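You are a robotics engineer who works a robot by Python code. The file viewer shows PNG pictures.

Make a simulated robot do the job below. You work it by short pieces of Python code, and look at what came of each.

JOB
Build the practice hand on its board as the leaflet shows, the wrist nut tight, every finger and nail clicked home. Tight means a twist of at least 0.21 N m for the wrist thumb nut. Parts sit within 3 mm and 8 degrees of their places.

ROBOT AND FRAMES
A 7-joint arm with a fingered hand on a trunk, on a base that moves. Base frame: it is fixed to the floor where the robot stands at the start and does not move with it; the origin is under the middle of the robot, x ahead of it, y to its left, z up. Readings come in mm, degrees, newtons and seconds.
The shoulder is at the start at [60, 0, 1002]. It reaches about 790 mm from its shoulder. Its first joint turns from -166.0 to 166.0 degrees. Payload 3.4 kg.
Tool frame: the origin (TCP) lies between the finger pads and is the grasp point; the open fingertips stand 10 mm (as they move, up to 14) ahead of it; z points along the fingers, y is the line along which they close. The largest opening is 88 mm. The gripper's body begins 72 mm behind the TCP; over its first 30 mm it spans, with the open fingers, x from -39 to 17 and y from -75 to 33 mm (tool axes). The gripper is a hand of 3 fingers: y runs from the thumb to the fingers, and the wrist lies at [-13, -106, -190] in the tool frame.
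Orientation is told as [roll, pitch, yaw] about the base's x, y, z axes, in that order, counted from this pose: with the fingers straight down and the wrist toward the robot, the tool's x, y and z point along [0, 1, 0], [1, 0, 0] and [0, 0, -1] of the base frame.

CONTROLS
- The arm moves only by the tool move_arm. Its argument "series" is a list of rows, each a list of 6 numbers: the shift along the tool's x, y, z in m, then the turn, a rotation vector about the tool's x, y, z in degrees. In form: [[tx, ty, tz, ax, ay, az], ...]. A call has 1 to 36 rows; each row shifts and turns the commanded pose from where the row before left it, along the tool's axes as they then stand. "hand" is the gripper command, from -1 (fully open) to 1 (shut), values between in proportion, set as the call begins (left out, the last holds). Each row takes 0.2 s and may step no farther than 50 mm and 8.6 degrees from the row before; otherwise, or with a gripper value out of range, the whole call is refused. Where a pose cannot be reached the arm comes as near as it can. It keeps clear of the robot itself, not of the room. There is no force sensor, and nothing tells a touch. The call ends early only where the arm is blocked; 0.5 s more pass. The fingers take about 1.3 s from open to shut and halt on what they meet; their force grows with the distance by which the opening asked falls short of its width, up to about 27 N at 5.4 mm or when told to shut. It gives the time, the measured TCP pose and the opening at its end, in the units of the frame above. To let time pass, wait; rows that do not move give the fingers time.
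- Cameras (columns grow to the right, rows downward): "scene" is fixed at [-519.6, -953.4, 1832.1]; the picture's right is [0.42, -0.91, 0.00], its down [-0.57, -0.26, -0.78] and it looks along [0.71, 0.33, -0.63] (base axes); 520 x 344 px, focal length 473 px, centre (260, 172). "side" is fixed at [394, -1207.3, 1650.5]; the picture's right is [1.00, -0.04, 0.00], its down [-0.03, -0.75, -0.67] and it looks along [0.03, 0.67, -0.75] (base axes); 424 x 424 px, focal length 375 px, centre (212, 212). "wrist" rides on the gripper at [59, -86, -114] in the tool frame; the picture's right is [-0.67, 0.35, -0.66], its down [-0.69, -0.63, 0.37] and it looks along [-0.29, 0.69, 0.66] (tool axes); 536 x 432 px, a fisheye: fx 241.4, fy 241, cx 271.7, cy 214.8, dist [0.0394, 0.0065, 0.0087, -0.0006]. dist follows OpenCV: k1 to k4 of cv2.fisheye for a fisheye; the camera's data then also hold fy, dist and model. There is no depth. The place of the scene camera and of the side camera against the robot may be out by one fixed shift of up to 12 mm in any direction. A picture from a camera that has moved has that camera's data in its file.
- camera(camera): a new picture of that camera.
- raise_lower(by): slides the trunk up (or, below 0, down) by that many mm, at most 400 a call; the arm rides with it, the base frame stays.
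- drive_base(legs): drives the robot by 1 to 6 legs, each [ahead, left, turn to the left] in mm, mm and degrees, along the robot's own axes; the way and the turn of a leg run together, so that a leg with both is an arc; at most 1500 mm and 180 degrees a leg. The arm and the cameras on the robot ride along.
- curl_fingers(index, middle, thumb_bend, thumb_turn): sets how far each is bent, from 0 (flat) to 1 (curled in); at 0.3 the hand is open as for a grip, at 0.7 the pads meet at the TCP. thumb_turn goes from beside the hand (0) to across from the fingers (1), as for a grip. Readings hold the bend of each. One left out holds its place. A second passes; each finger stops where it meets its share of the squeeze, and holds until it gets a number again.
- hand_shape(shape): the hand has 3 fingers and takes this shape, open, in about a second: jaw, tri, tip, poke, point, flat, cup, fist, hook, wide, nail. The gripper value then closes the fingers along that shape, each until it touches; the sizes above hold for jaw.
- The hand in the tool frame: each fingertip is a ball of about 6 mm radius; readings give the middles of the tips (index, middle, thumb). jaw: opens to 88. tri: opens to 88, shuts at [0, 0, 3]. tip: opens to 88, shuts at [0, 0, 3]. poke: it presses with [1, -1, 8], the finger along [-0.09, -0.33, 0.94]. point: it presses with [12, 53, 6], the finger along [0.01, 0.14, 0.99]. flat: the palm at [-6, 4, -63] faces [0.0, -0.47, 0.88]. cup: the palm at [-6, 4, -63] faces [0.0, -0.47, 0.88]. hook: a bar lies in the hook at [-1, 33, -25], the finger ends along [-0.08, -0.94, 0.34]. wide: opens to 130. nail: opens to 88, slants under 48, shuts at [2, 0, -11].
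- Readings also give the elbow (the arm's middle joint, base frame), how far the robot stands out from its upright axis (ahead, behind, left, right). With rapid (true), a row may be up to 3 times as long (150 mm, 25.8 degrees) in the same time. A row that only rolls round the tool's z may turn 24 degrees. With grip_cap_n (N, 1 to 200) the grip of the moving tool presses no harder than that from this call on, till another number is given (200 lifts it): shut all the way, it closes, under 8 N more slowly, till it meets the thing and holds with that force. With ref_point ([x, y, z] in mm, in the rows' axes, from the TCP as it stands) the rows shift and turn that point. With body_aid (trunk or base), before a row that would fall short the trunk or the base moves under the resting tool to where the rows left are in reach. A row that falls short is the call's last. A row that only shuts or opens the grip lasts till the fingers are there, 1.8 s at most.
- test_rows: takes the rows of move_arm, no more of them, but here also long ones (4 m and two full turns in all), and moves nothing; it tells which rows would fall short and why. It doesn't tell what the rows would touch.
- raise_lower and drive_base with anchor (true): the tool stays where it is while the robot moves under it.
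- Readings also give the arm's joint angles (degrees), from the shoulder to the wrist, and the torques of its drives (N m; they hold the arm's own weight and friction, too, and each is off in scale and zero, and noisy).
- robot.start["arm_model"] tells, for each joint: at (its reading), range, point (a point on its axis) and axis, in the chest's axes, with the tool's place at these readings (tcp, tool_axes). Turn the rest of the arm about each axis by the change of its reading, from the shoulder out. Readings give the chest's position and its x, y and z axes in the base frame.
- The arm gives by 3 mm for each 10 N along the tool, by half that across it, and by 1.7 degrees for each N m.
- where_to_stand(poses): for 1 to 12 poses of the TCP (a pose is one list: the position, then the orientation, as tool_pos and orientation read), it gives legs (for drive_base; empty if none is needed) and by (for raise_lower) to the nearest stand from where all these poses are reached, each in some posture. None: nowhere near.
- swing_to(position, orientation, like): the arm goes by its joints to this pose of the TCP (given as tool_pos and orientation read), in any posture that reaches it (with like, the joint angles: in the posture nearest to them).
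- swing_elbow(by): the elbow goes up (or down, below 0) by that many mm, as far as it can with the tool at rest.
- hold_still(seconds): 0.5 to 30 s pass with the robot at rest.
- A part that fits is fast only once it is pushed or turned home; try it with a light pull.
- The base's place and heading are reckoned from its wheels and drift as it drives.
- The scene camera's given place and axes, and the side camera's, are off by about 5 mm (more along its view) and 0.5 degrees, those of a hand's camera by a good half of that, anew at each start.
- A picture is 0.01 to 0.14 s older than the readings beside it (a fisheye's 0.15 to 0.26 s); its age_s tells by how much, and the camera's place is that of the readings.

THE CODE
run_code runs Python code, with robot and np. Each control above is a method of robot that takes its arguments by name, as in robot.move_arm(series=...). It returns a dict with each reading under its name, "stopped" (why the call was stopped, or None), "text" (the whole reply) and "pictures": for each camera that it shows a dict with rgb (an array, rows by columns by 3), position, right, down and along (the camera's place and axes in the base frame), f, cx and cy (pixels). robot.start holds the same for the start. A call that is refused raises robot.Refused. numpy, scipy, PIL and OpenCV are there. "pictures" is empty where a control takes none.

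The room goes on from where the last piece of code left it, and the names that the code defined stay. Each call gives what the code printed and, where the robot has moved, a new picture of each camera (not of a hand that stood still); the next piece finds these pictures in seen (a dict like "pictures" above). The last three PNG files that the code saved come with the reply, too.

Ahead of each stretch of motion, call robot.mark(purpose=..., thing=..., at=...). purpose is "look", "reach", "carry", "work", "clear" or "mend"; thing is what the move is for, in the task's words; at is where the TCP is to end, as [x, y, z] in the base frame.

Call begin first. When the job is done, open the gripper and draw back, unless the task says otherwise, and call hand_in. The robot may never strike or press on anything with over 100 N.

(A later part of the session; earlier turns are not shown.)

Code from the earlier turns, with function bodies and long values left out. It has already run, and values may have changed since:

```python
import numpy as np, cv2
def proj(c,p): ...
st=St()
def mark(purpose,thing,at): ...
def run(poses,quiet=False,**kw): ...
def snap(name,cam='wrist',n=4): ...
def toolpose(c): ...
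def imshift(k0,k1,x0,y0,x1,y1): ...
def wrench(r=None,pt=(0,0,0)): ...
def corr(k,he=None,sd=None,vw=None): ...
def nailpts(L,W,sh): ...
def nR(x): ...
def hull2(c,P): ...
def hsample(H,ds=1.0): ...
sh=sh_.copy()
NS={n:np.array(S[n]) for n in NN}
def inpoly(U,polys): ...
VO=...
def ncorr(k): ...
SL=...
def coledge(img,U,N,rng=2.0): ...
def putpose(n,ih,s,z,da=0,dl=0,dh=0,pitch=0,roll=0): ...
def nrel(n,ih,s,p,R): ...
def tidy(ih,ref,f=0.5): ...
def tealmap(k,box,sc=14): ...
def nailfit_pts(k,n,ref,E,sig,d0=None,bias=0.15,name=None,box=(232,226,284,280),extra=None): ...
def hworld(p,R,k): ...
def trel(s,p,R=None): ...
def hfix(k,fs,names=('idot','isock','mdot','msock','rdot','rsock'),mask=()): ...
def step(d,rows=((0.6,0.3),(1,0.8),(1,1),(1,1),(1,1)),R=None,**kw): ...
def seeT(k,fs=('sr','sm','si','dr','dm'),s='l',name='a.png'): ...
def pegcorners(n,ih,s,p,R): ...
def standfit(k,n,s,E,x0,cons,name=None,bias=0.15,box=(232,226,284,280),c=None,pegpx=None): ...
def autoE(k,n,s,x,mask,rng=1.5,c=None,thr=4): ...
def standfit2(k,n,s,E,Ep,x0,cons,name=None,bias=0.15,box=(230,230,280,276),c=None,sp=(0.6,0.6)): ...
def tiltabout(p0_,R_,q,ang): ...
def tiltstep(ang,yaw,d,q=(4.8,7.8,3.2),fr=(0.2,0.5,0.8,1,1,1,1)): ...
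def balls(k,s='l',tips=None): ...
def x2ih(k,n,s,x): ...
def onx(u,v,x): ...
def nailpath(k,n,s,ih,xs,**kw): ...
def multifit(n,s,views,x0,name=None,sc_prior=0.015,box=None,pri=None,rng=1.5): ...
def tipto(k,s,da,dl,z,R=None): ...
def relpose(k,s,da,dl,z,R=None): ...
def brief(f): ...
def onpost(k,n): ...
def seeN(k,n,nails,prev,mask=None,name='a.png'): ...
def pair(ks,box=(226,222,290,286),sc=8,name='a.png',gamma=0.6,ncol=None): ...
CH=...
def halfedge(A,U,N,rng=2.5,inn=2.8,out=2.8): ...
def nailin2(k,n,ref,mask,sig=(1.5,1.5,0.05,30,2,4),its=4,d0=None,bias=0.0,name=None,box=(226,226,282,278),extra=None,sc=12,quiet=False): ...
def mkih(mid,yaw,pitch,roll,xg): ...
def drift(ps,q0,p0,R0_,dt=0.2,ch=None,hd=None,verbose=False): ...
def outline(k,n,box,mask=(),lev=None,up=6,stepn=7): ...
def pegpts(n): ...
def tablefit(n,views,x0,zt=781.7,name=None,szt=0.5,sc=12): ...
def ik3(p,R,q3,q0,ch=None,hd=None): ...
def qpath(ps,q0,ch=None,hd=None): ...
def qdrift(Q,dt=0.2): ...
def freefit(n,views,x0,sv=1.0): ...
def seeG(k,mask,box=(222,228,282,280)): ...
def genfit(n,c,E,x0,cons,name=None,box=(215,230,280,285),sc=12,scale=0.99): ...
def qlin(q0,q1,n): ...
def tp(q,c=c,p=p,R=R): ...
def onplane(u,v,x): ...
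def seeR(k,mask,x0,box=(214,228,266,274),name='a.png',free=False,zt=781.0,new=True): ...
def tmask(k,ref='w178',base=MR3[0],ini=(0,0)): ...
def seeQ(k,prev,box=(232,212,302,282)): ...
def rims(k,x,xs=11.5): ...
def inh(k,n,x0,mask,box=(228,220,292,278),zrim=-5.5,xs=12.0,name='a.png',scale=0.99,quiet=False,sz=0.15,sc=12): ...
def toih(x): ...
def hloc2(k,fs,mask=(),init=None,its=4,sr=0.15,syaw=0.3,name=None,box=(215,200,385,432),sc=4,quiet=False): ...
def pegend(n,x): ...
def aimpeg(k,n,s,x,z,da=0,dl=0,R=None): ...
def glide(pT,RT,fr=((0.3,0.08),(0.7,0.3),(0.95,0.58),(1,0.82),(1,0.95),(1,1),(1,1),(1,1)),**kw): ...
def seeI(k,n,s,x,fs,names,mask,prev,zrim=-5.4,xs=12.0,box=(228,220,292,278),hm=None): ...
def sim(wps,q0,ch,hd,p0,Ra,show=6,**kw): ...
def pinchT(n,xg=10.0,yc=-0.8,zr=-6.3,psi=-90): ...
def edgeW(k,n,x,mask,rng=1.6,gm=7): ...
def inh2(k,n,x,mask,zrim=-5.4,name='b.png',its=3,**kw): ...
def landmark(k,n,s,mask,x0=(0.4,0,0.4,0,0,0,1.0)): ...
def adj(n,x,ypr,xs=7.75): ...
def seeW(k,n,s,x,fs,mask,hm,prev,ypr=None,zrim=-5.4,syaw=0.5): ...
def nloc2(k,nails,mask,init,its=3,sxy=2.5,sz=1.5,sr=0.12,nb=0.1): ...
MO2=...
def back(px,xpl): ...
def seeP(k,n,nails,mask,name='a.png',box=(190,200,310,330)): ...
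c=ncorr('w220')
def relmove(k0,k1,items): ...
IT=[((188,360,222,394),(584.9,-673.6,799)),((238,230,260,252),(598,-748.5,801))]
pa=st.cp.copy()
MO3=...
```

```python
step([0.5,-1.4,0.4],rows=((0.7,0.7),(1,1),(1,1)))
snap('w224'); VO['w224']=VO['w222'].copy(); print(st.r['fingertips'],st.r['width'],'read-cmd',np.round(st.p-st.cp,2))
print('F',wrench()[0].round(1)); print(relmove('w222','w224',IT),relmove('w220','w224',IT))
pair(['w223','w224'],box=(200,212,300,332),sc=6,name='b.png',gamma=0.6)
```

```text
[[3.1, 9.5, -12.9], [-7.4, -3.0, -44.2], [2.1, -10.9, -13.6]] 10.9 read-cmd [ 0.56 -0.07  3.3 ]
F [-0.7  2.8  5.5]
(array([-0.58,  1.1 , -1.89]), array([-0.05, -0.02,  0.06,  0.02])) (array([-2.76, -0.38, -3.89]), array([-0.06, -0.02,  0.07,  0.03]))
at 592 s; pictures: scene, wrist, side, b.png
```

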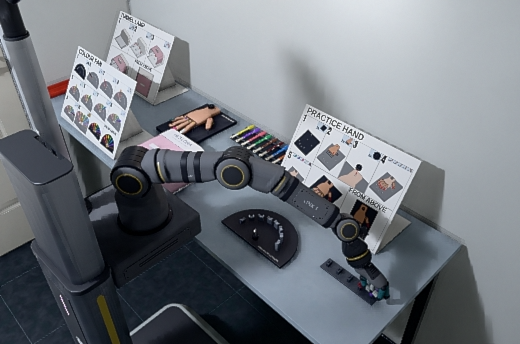

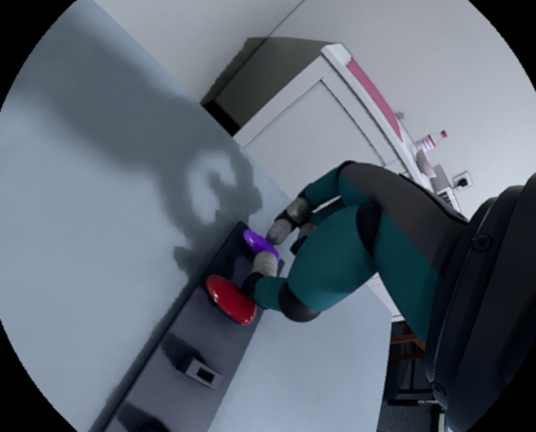

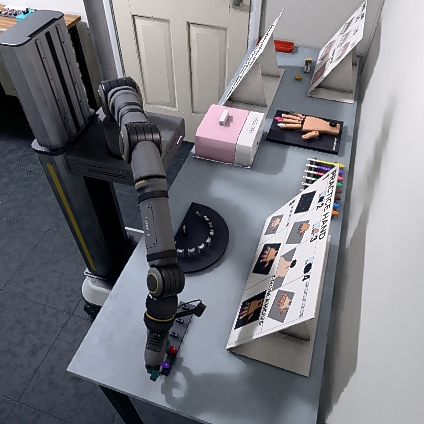

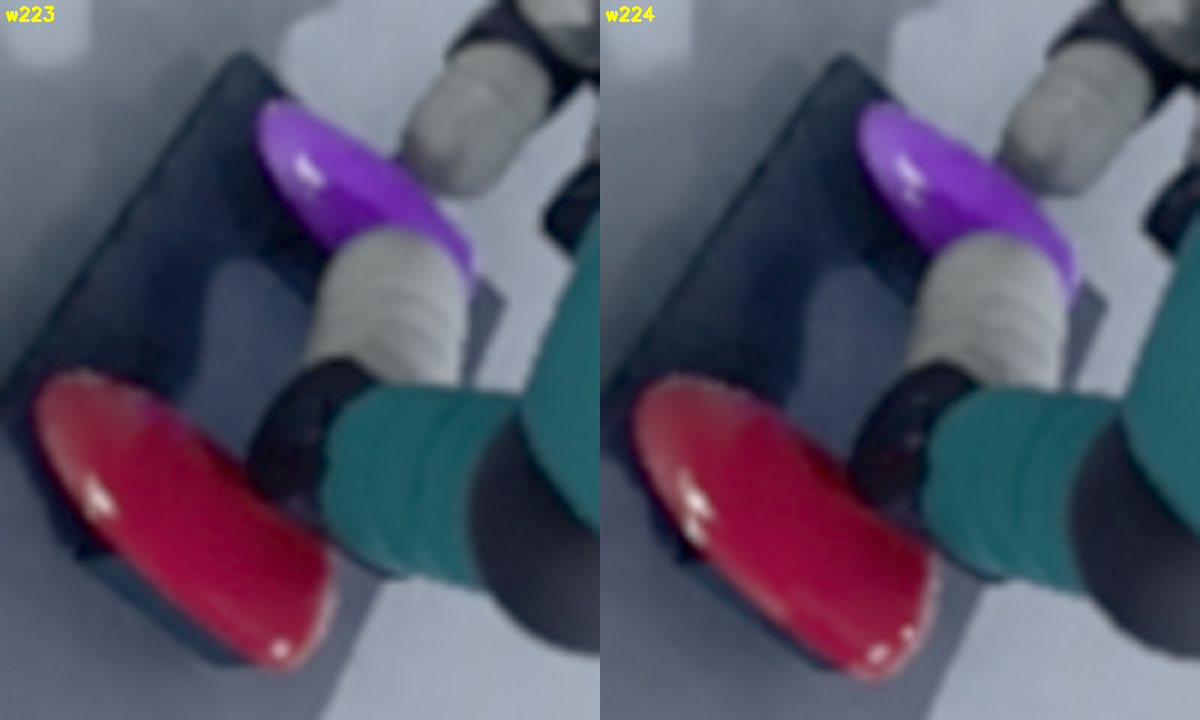

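```python
pa=st.cp.copy()
run([(pa+[0,0,z],st.cR) for z in (0.3,0.6,0.8,0.8)],quiet=True,hand=1-2*2.6/88,grip_cap_n=8)
snap('w225'); print(st.r['fingertips'],st.r['width'],'read-cmd',np.round(st.p-st.cp,2),'F',wrench()[0].round(1)); print(relmove('w220','w225',IT))
pair(['w224','w225'],box=(200,212,300,332),sc=6,name='b.png',gamma=0.6)
```

```text
[[2.5, 9.6, -12.1], [-7.1, -2.9, -46.3], [2.1, -10.9, -13.6]] 10.9 read-cmd [0.62 0.06 2.5 ] F [-0.5  2.   3.6]
(array([-2.73, -0.22, -4.04]), array([-0.11, -0.04,  0.14,  0.05]))
at 593 s; pictures: scene, wrist, side, b.png
```

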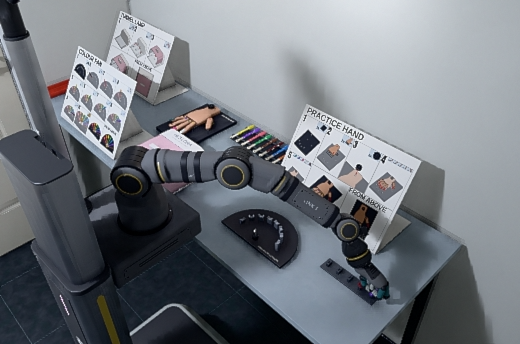

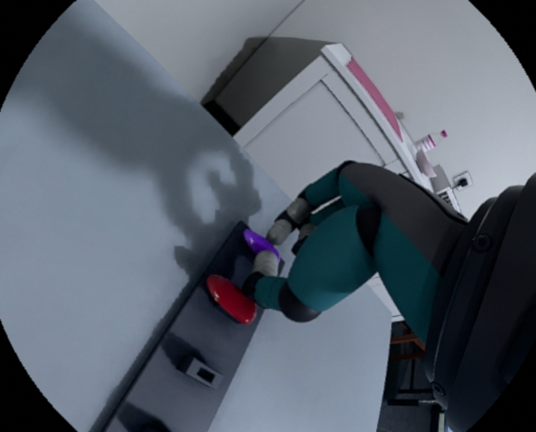

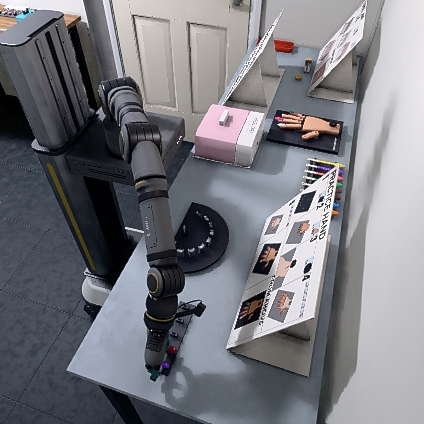

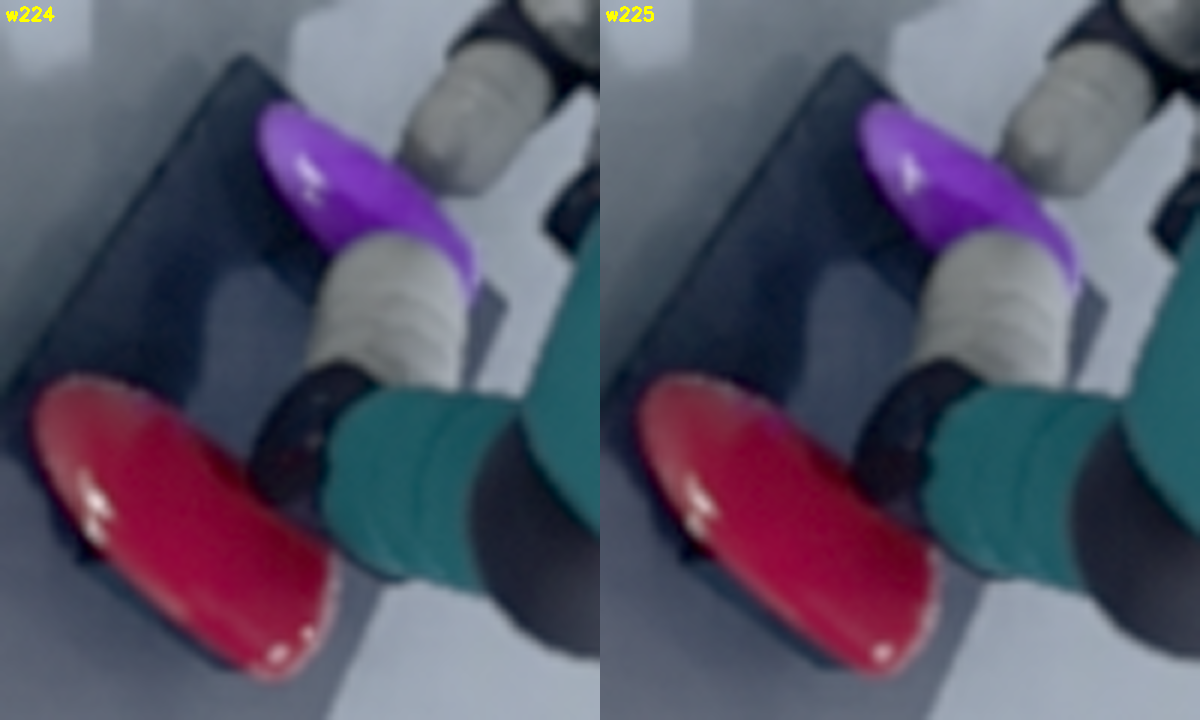

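```python
pa=st.cp.copy()
run([(pa+np.array([0.3,0.3,0])*f+[0,0,z],st.cR) for f,z in ((0,0),(0,0.5),(0.5,2.2),(1,3.8),(1,3.8),(1,3.8))],quiet=True,hand=1-2*13/88)
snap('w226'); print(st.r['fingertips'],st.r['width'],'read-cmd',np.round(st.p-st.cp,2),'F',wrench()[0].round(1)); print(relmove('w220','w226',IT))
pair(['w225','w226'],box=(200,212,300,332),sc=6,name='b.png',gamma=0.6)
```

```text
[[2.5, 11.5, -10.8], [-7.1, -2.6, -41.7], [2.1, -13.1, -11.2]] 12.6 read-cmd [0.83 1.01 1.7 ] F [ 0.5 -0.4  0. ]
(array([-2.02,  0.16, -2.13]), array([-0.11, -0.04,  0.14,  0.05]))
at 595 s; pictures: scene, wrist, side, b.png
```

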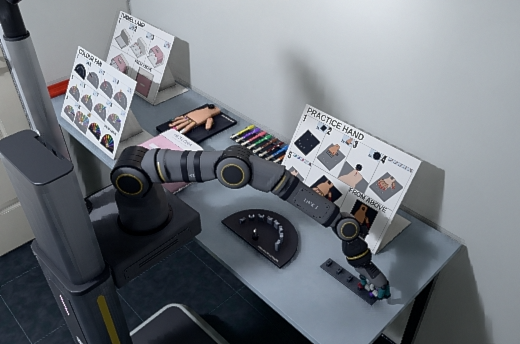

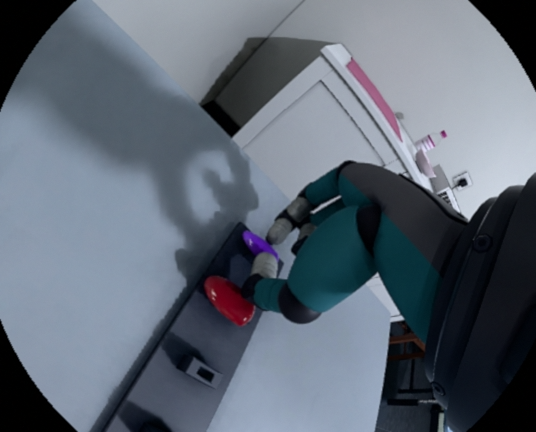

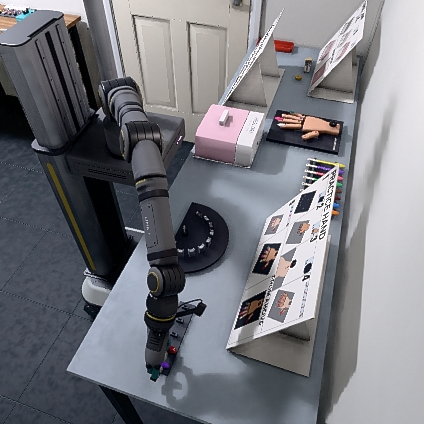

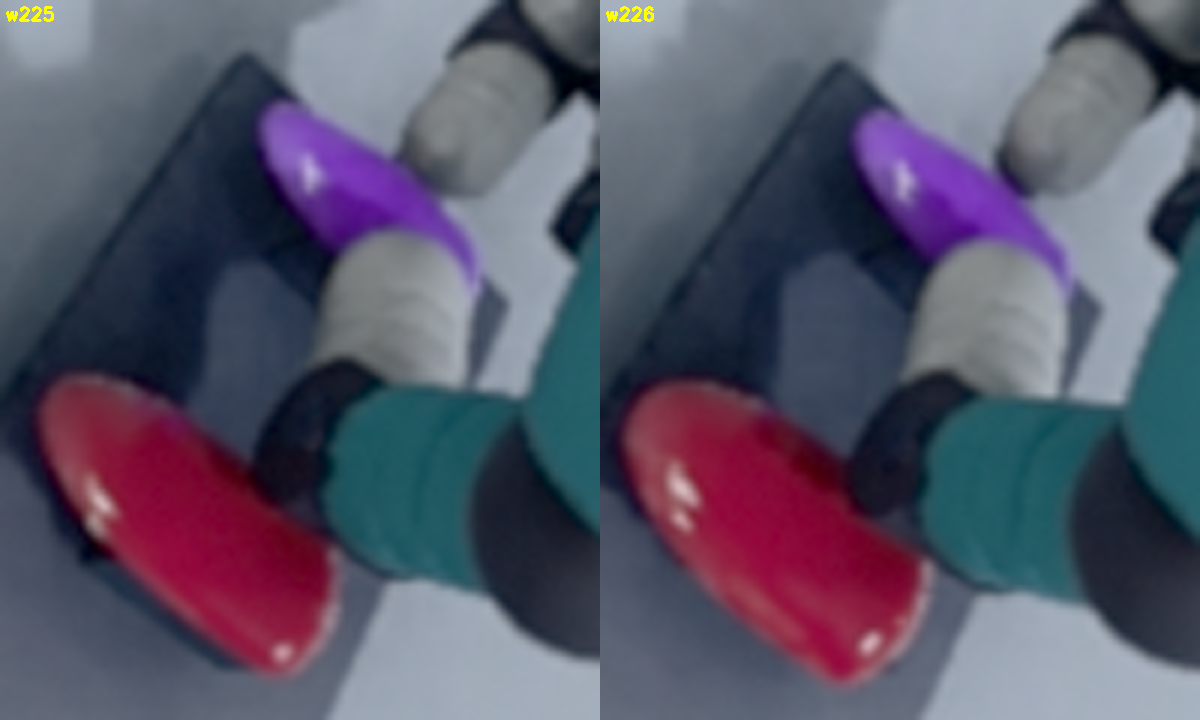

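```python
pa=st.cp.copy()
run([(pa+[0,-0.3,0],st.cR)]*4,quiet=True,hand=1-2*2.6/88,grip_cap_n=8)
snap('w227'); print(st.r['fingertips'],st.r['width'],'read-cmd',np.round(st.p-st.cp,2),'F',wrench()[0].round(1)); print(relmove('w220','w227',IT))
pair(['w226','w227'],box=(200,212,300,332),sc=6,name='b.png',gamma=0.6)
```

```text
[[2.6, 9.2, -10.4], [-7.3, -3.1, -44.5], [1.7, -10.6, -11.4]] 7.7 read-cmd [ 0.15 -0.64  0.8 ] F [-0.6 -0.   2.8]
(array([-3.05, -0.09, -2.04]), array([ 0.09,  0.03, -0.11, -0.04]))
at 597 s; pictures: scene, wrist, side, b.png
```

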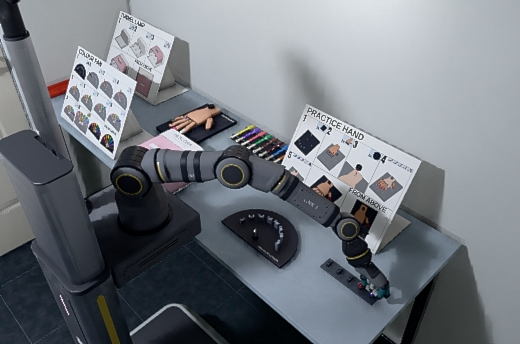

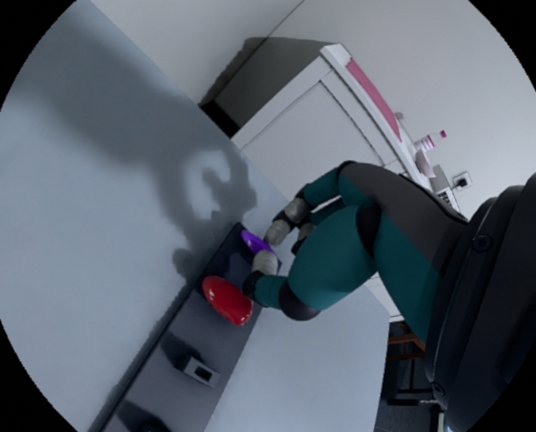

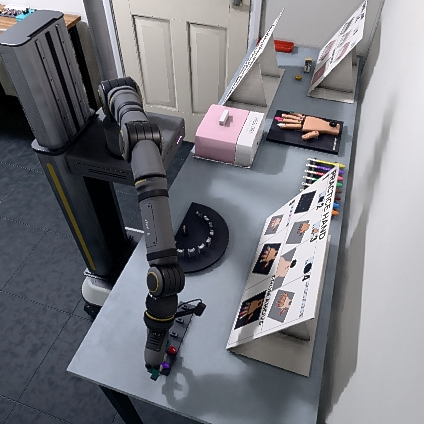

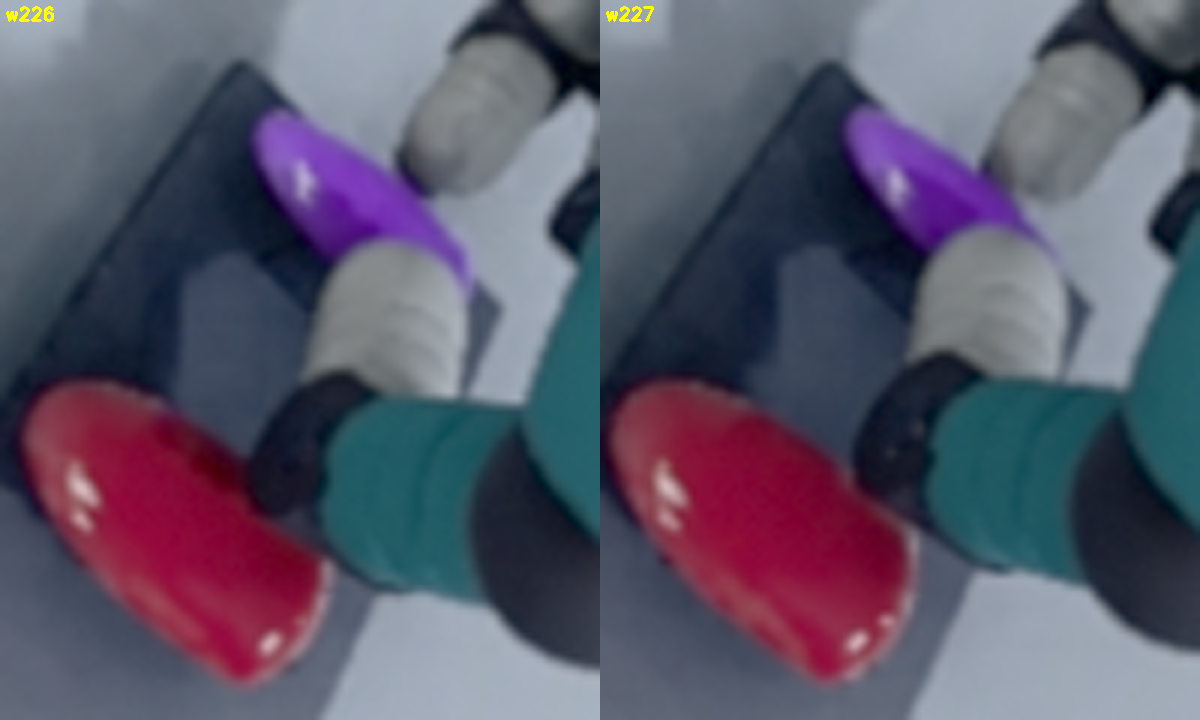

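```python
MP=[[(247,275),(250,257),(256,250),(264,247),(272,250),(277,257),(278,262),(280,300),(245,300)],[(262,234),(263,242),(270,248),(277,248),(284,246),(292,236),(280,215)]]
MP0=[[(245,275),(248,262),(254,256),(262,254),(270,258),(274,266),(275,300),(245,300)],[(265,232),(268,240),(276,243),(286,240),(292,226),(280,210)]]
for k,m,z,nm in (('w222',MP0,-5.8,'a.png'),('w225',MP,-7.9,None),('w226',MP,-6.1,'b.png'),('w227',MP,-6.1,'c.png')):
    x_=inh(k,'purple',np.array([-9.,0.8,-z,0,0,0]),m,zrim=z,box=(228,218,292,278),name=nm)
```

```text
w222 mid [ 3.46 -2.89 -5.82] peg end [-0.93 -3.19 -1.1 ] yaw,pitch,roll [-3.  -1.8  0.8] n 81 cost 14.1 sd [0.09 0.21 0.19 0.81 0.79 0.84]
w225 mid [ 3.86 -1.66 -7.9 ] peg end [-0.59 -1.98 -3.25] yaw,pitch,roll [-2.1 -2.6  1.9] n 58 cost 9.2 sd [0.1  0.29 0.25 1.13 1.08 0.91]
w226 mid [ 3.27 -1.5  -6.1 ] peg end [-1.11 -1.79 -1.38] yaw,pitch,roll [-2.  -1.7  1.6] n 60 cost 8.5 sd [0.11 0.34 0.29 1.38 1.27 0.9 ]
w227 mid [ 4.11 -2.   -6.1 ] peg end [-0.51 -3.51 -1.87] yaw,pitch,roll [-6.6 -6.6 11.6] n 52 cost 10.1 sd [ 0.16  2.19  2.55 10.98 12.25  1.81]
at 597 s; pictures: a.png, b.png, c.png
```

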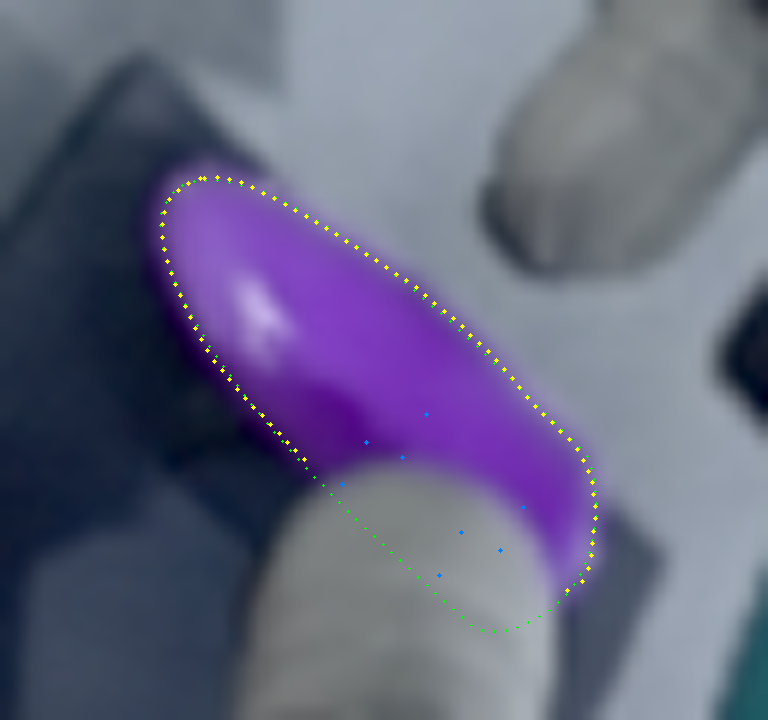

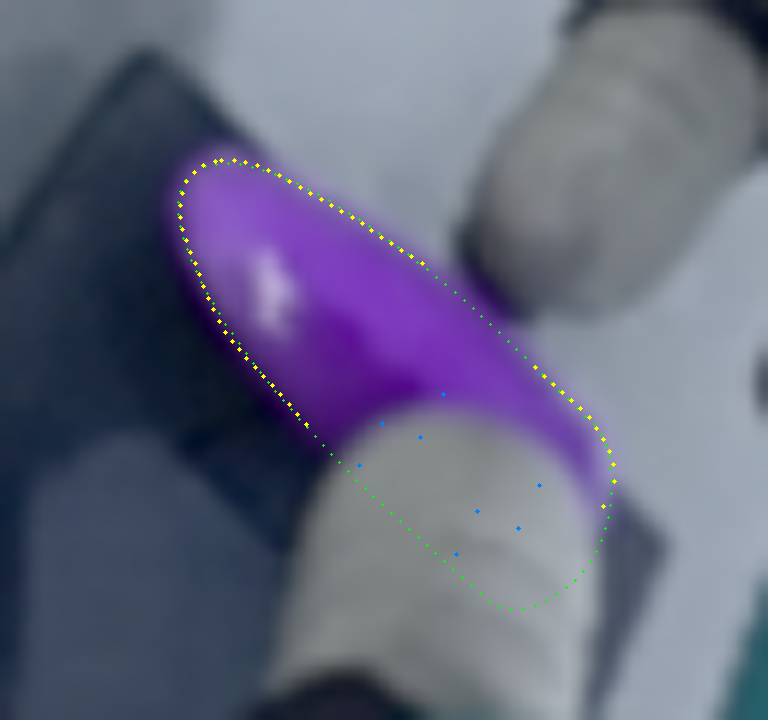

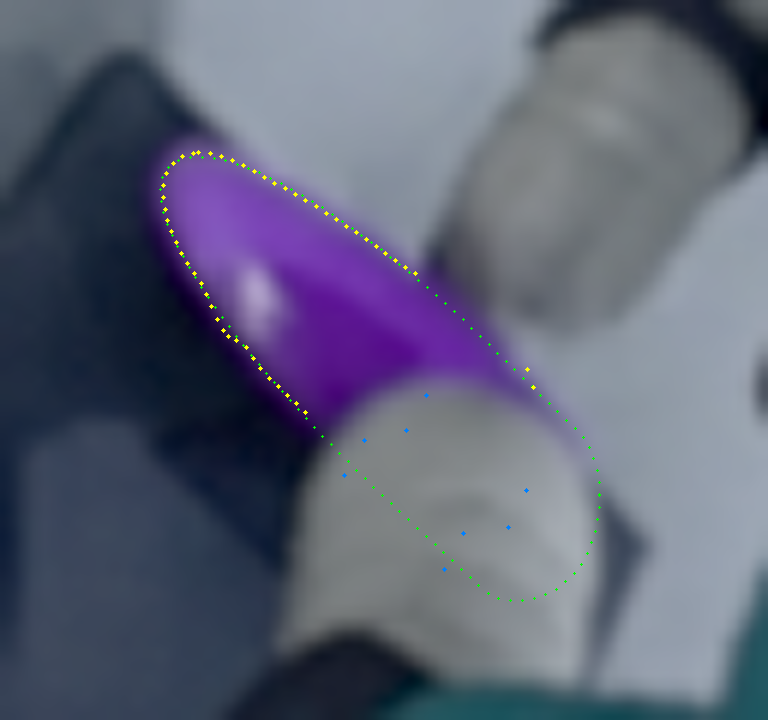

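```python
pa=st.cp.copy()
run([(pa+np.array([2.0,0.9,0.0])*f,st.cR) for f in (0,0.3,0.8,1,1,1)],quiet=True,hand=1-2*12/88)
snap('w228'); print(st.r['fingertips'],st.r['width'],'read-cmd',np.round(st.p-st.cp,2),'F',wrench()[0].round(1)); print(relmove('w220','w228',IT))
x_=inh('w228','purple',np.array([-9.,0.8,6,0,0,0]),MP,zrim=-6.2,box=(228,218,292,278),name='a.png')
pair(['w227','w228'],box=(200,212,300,332),sc=6,name='b.png',gamma=0.6)
```

```text
[[2.0, 12.4, -12.2], [-7.9, -3.9, -40.2], [3.1, -12.3, -9.9]] 11.8 read-cmd [-0.36  0.81  0.3 ] F [-0.2  0.5  0.2]
(array([-1.16,  1.24, -1.85]), array([-0.15, -0.05,  0.19,  0.07]))
w228 mid [ 3.11 -1.07 -6.21] peg end [-1.07 -1.41 -1.31] yaw,pitch,roll [-1.8  0.7  2.5] n 60 cost 5.5 sd [0.1  0.23 0.2  0.87 0.8  0.95]
at 599 s; pictures: scene, wrist, side, a.png, b.png
```

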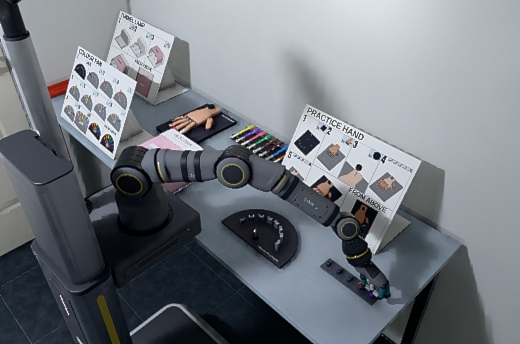

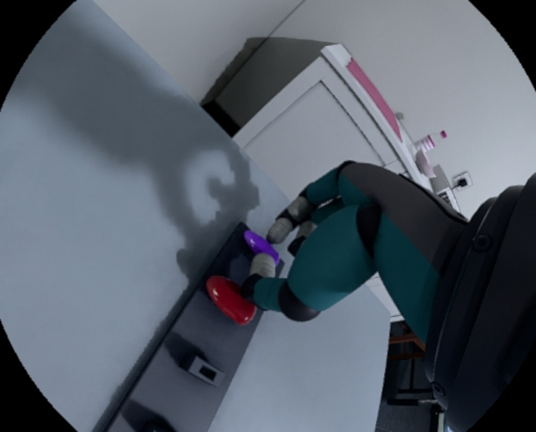

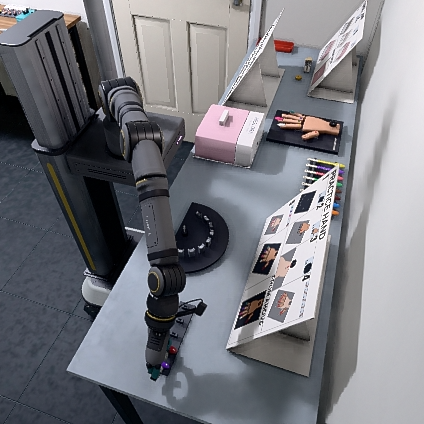

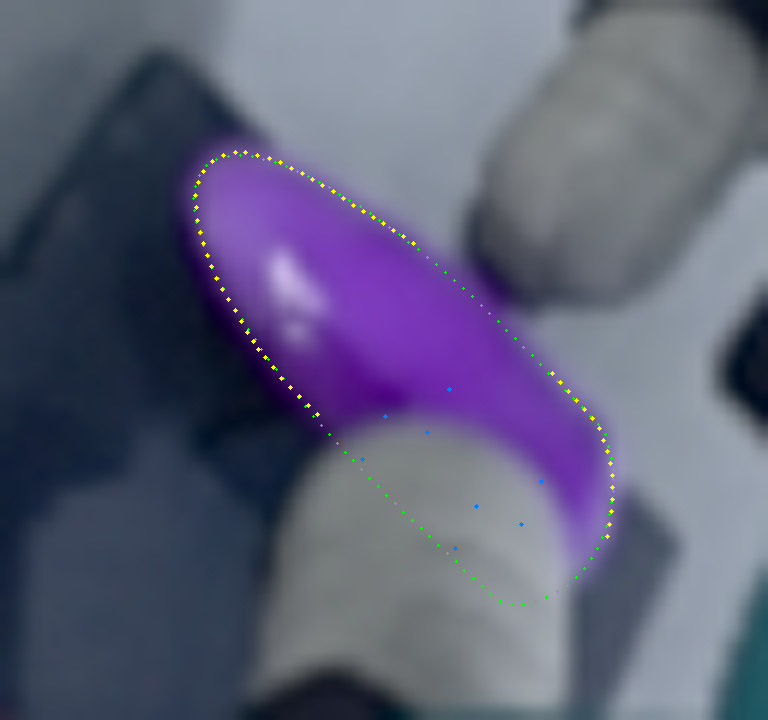

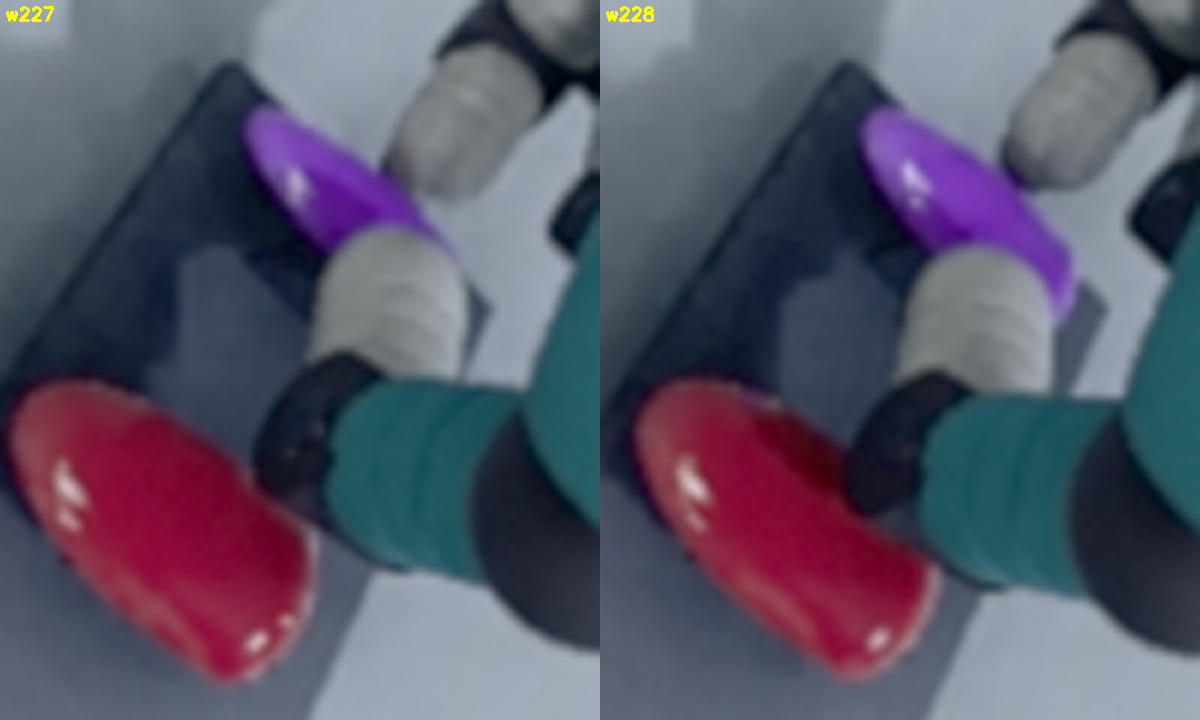

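```python
B=nailpts(*NS['purple'],sh); print(B.shape)
for x in range(0,29,2):
    m=np.abs(B[:,0]-x)<0.8
    if m.any(): print(x,B[m,1].max().round(2),B[m,2].max().round(2),B[m,2].min().round(2))
B=nailpts(*NS['red'],sh); print(B[:,2].max())
```

```text
(560, 3)
0 2.44 1.55 0.0
2 5.33 3.33 0.0
4 6.17 3.85 0.0
6 6.19 3.86 0.0
8 6.2 3.86 0.0
10 6.22 3.87 0.0
12 6.2 3.86 0.0
14 6.15 3.83 0.0
16 5.95 3.71 0.0
18 5.81 3.62 0.0
20 5.42 3.39 0.0
22 4.92 3.08 0.0
24 4.31 2.7 0.0
26 3.6 2.27 0.0
28 2.39 1.52 0.0
5.232778099100397
at 599 s; pictures: none, as the robot has not moved
```

```python
step([1.9,-0.3,0.0],rows=((0.7,0.7),(1,1),(1,1)))
snap('w229'); print(relmove('w220','w229',IT)); x_=inh('w229','purple',x_,MP,zrim=-6.2,box=(228,218,292,278),name='a.png')
run([(st.cp,st.cR)]*4,quiet=True,hand=1-2*2.6/88,grip_cap_n=8)
snap('w230'); print(st.r['fingertips'],st.r['width'],'read-cmd',np.round(st.p-st.cp,2),'F',wrench()[0].round(1)); print(relmove('w220','w230',IT))
xq=inh('w230','purple',x_,MP,zrim=-6.2,box=(228,218,292,278),name='c.png')
pair(['w229','w230'],box=(200,212,300,332),sc=6,name='b.png',gamma=0.6)
```

```text
(array([ 1.39,  0.43, -2.  ]), array([-0.19, -0.06,  0.25,  0.09]))
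w229 mid [ 0.61 -1.48 -6.21] peg end [-3.54 -2.33 -1.35] yaw,pitch,roll [-0.   1.2 10.1] n 71 cost 162.5 sd [0.11 0.23 0.17 0.74 0.67 1.69]
[[3.4, 8.7, -11.0], [-6.8, -4.0, -45.5], [2.1, -8.7, -12.6]] 5.8 read-cmd [ 0.34 -1.68  0.9 ] F [ 0.4 -0.2  0. ]
(array([ 1.18,  0.57, -2.59]), array([-0.09, -0.03,  0.12,  0.04]))
w230 mid [ 0.08 -0.51 -6.19] peg end [-4.69 -1.57 -1.99] yaw,pitch,roll [-6.2 -7.8  6.3] n 83 cost 420.7 sd [0.13 0.31 0.27 1.3  1.31 1.54]
at 601 s; pictures: scene, wrist, side, a.png, c.png, b.png
```

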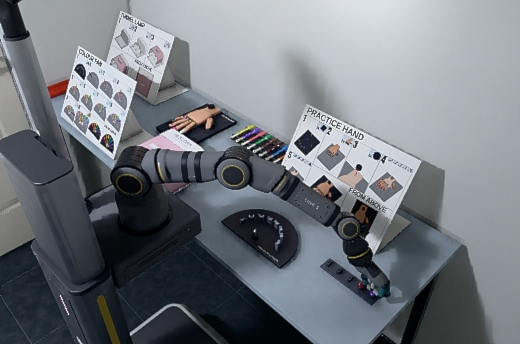

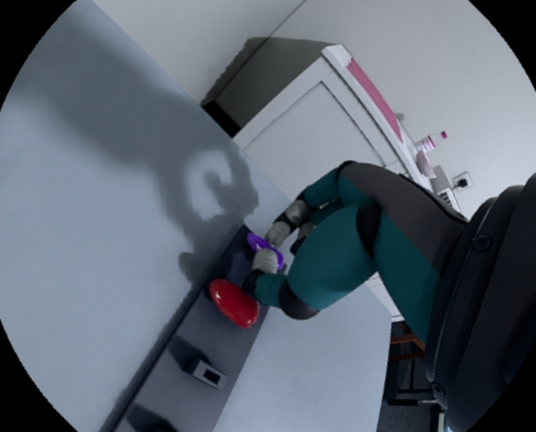

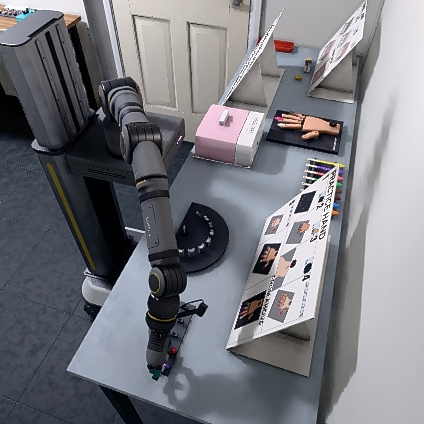

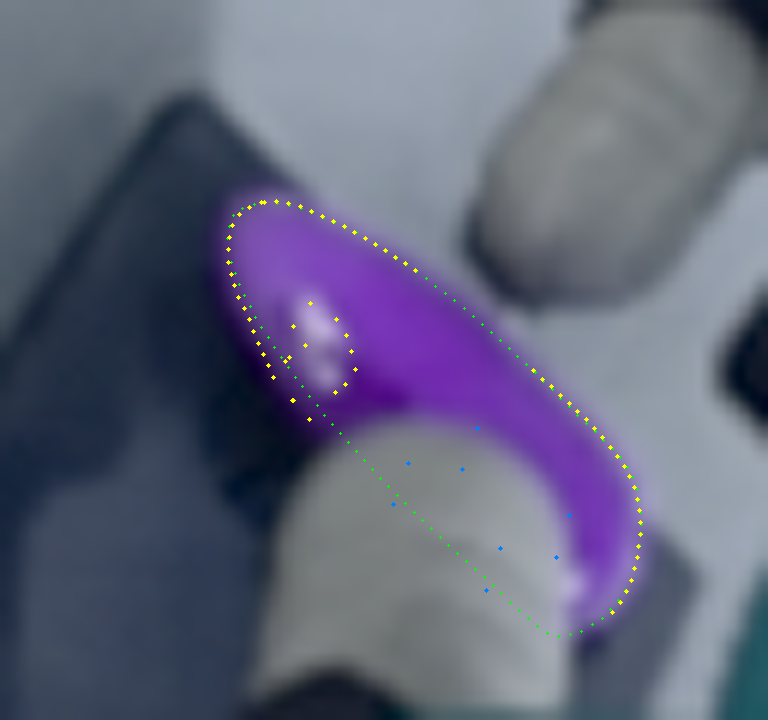

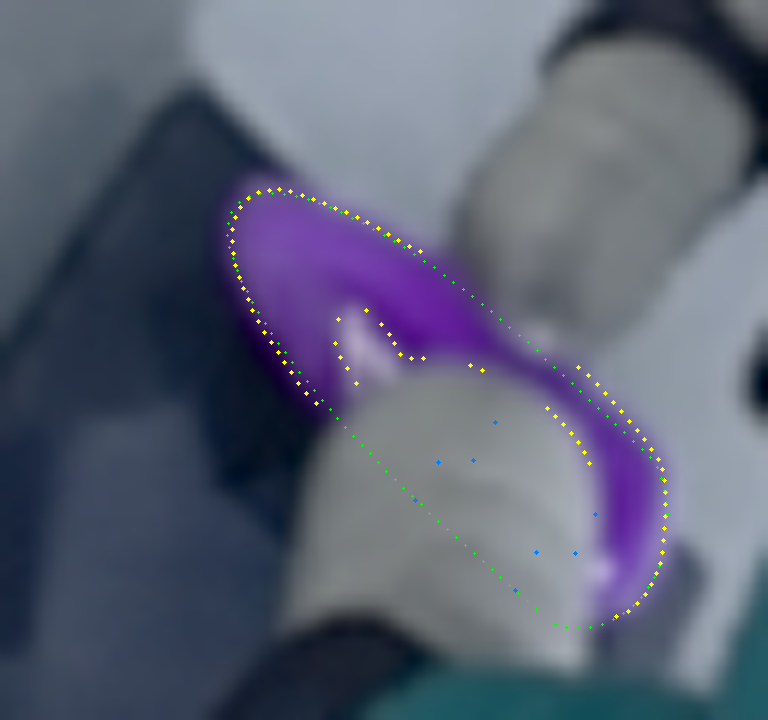

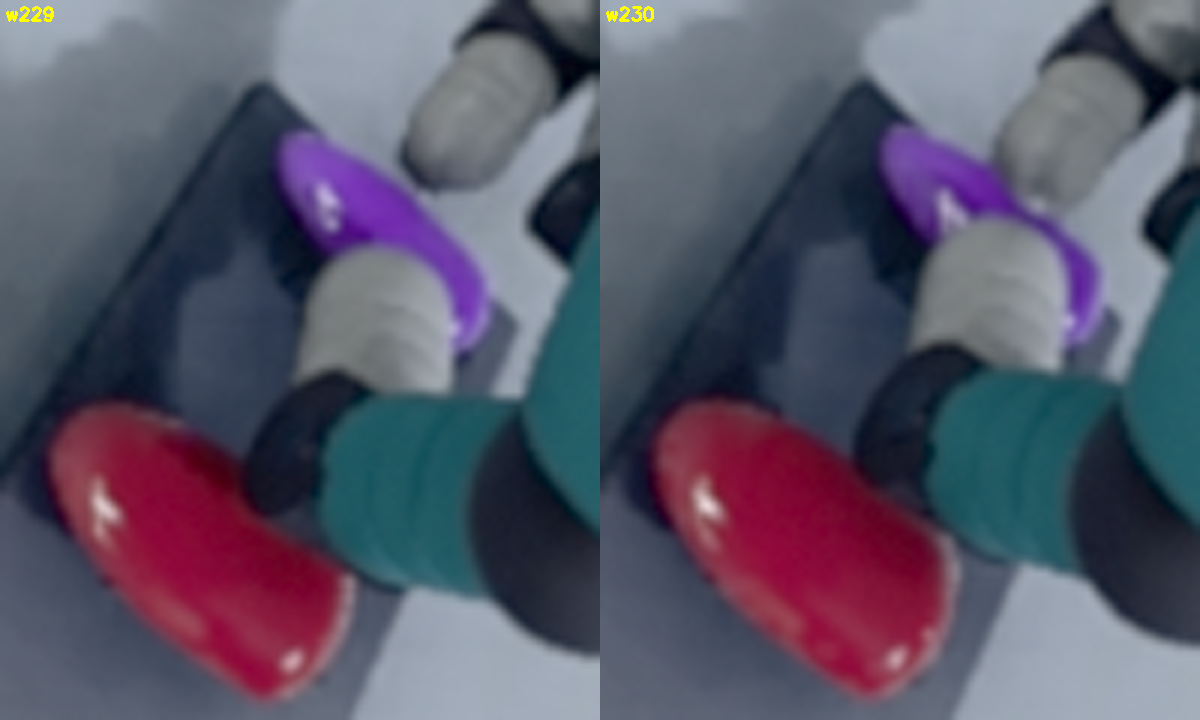

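```python
def edgeC(k,n,x,mask,rng=1.6):
    c=corr(k); p,R=toolpose(c); B=nailpts(*NS[n],sh)*0.99; P=((B@nR(x).T+x[:3])@np.diag([1.,-1,-1]))@R.T+p
    U,N=hsample(hull2(c,P),1.0); m=~inpoly(U,mask); E,g=halfedge(CH[n](c['rgb'].astype(float)),U[m],N[m],rng); return np.array(E[g>0.4*np.median(g)])
def inh3(k,n,x,mask,zrim=-5.4,name='a.png',its=3,box=(228,218,292,278),**kw):
    for it in range(its): x=inh(k,n,x,edgeC(k,n,x,mask,2.2 if it==0 else 1.3),zrim=zrim,quiet=it<its-1,name=name if it==its-1 else None,box=box,**kw)
    return x
MP=[[(247,275),(250,257),(256,250),(264,246),(272,249),(277,256),(278.5,264),(278,272),(280,300),(245,300)],[(262,234),(263,242),(270,248),(277,249),(284,246),(292,236),(280,215)]]
x29=inh3('w229','purple',np.array([-11.3,1.4,6.2,0,0,0]),MP,zrim=-6.2,name=None,xs=14.5)
x30=inh3('w230','purple',np.array([-11.8,1.0,7.2,-3,-5,0]),MP,zrim=-5.8,name='c.png',xs=14.5)
mark('carry','purple nail',SL['r'][0]+[0,0,-4])
pa=st.cp.copy()
run([(pa+[0,0,z],st.cR) for z in (0.8,1.7,2.6,3.5,4.5,5.7,7.2,9,11.5,14,16,17,17,17,17,17)],quiet=True)
snap('w231'); print(st.r['fingertips'],st.r['width'],st.r['time_s'],st.p-st.cp)
xq=inh3('w231','purple',x30,MP,zrim=-5.4,name='a.png',xs=14.5)
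pair(['w230','w231'],box=(200,212,300,332),sc=6,name='b.png',gamma=0.6)
```

```text
w229 mid [ 2.99 -1.78 -6.21] peg end [-3.62 -1.95 -1.17] yaw,pitch,roll [-0.8  1.7  0.9] n 62 cost 5.9 sd [0.09 0.19 0.18 0.62 0.58 1.13]
w230 mid [ 2.39 -0.11 -5.85] peg end [-4.76 -0.45 -1.63] yaw,pitch,roll [-3.6 -5.1 -1.3] n 61 cost 16.5 sd [0.1  0.25 0.22 0.88 0.86 1.23]
[[3.4, 8.7, -11.0], [-6.8, -4.0, -45.5], [2.1, -8.7, -12.6]] 5.8 604.2 [0.17 0.28 0.8 ]
w231 mid [ 1.97  0.13 -5.44] peg end [-4.99 -0.13 -0.91] yaw,pitch,roll [-0.5 -2.6  2.4] n 61 cost 13.1 sd [0.1  0.23 0.19 0.76 0.67 1.16]
at 604 s; pictures: scene, wrist, side, c.png, a.png, b.png
```

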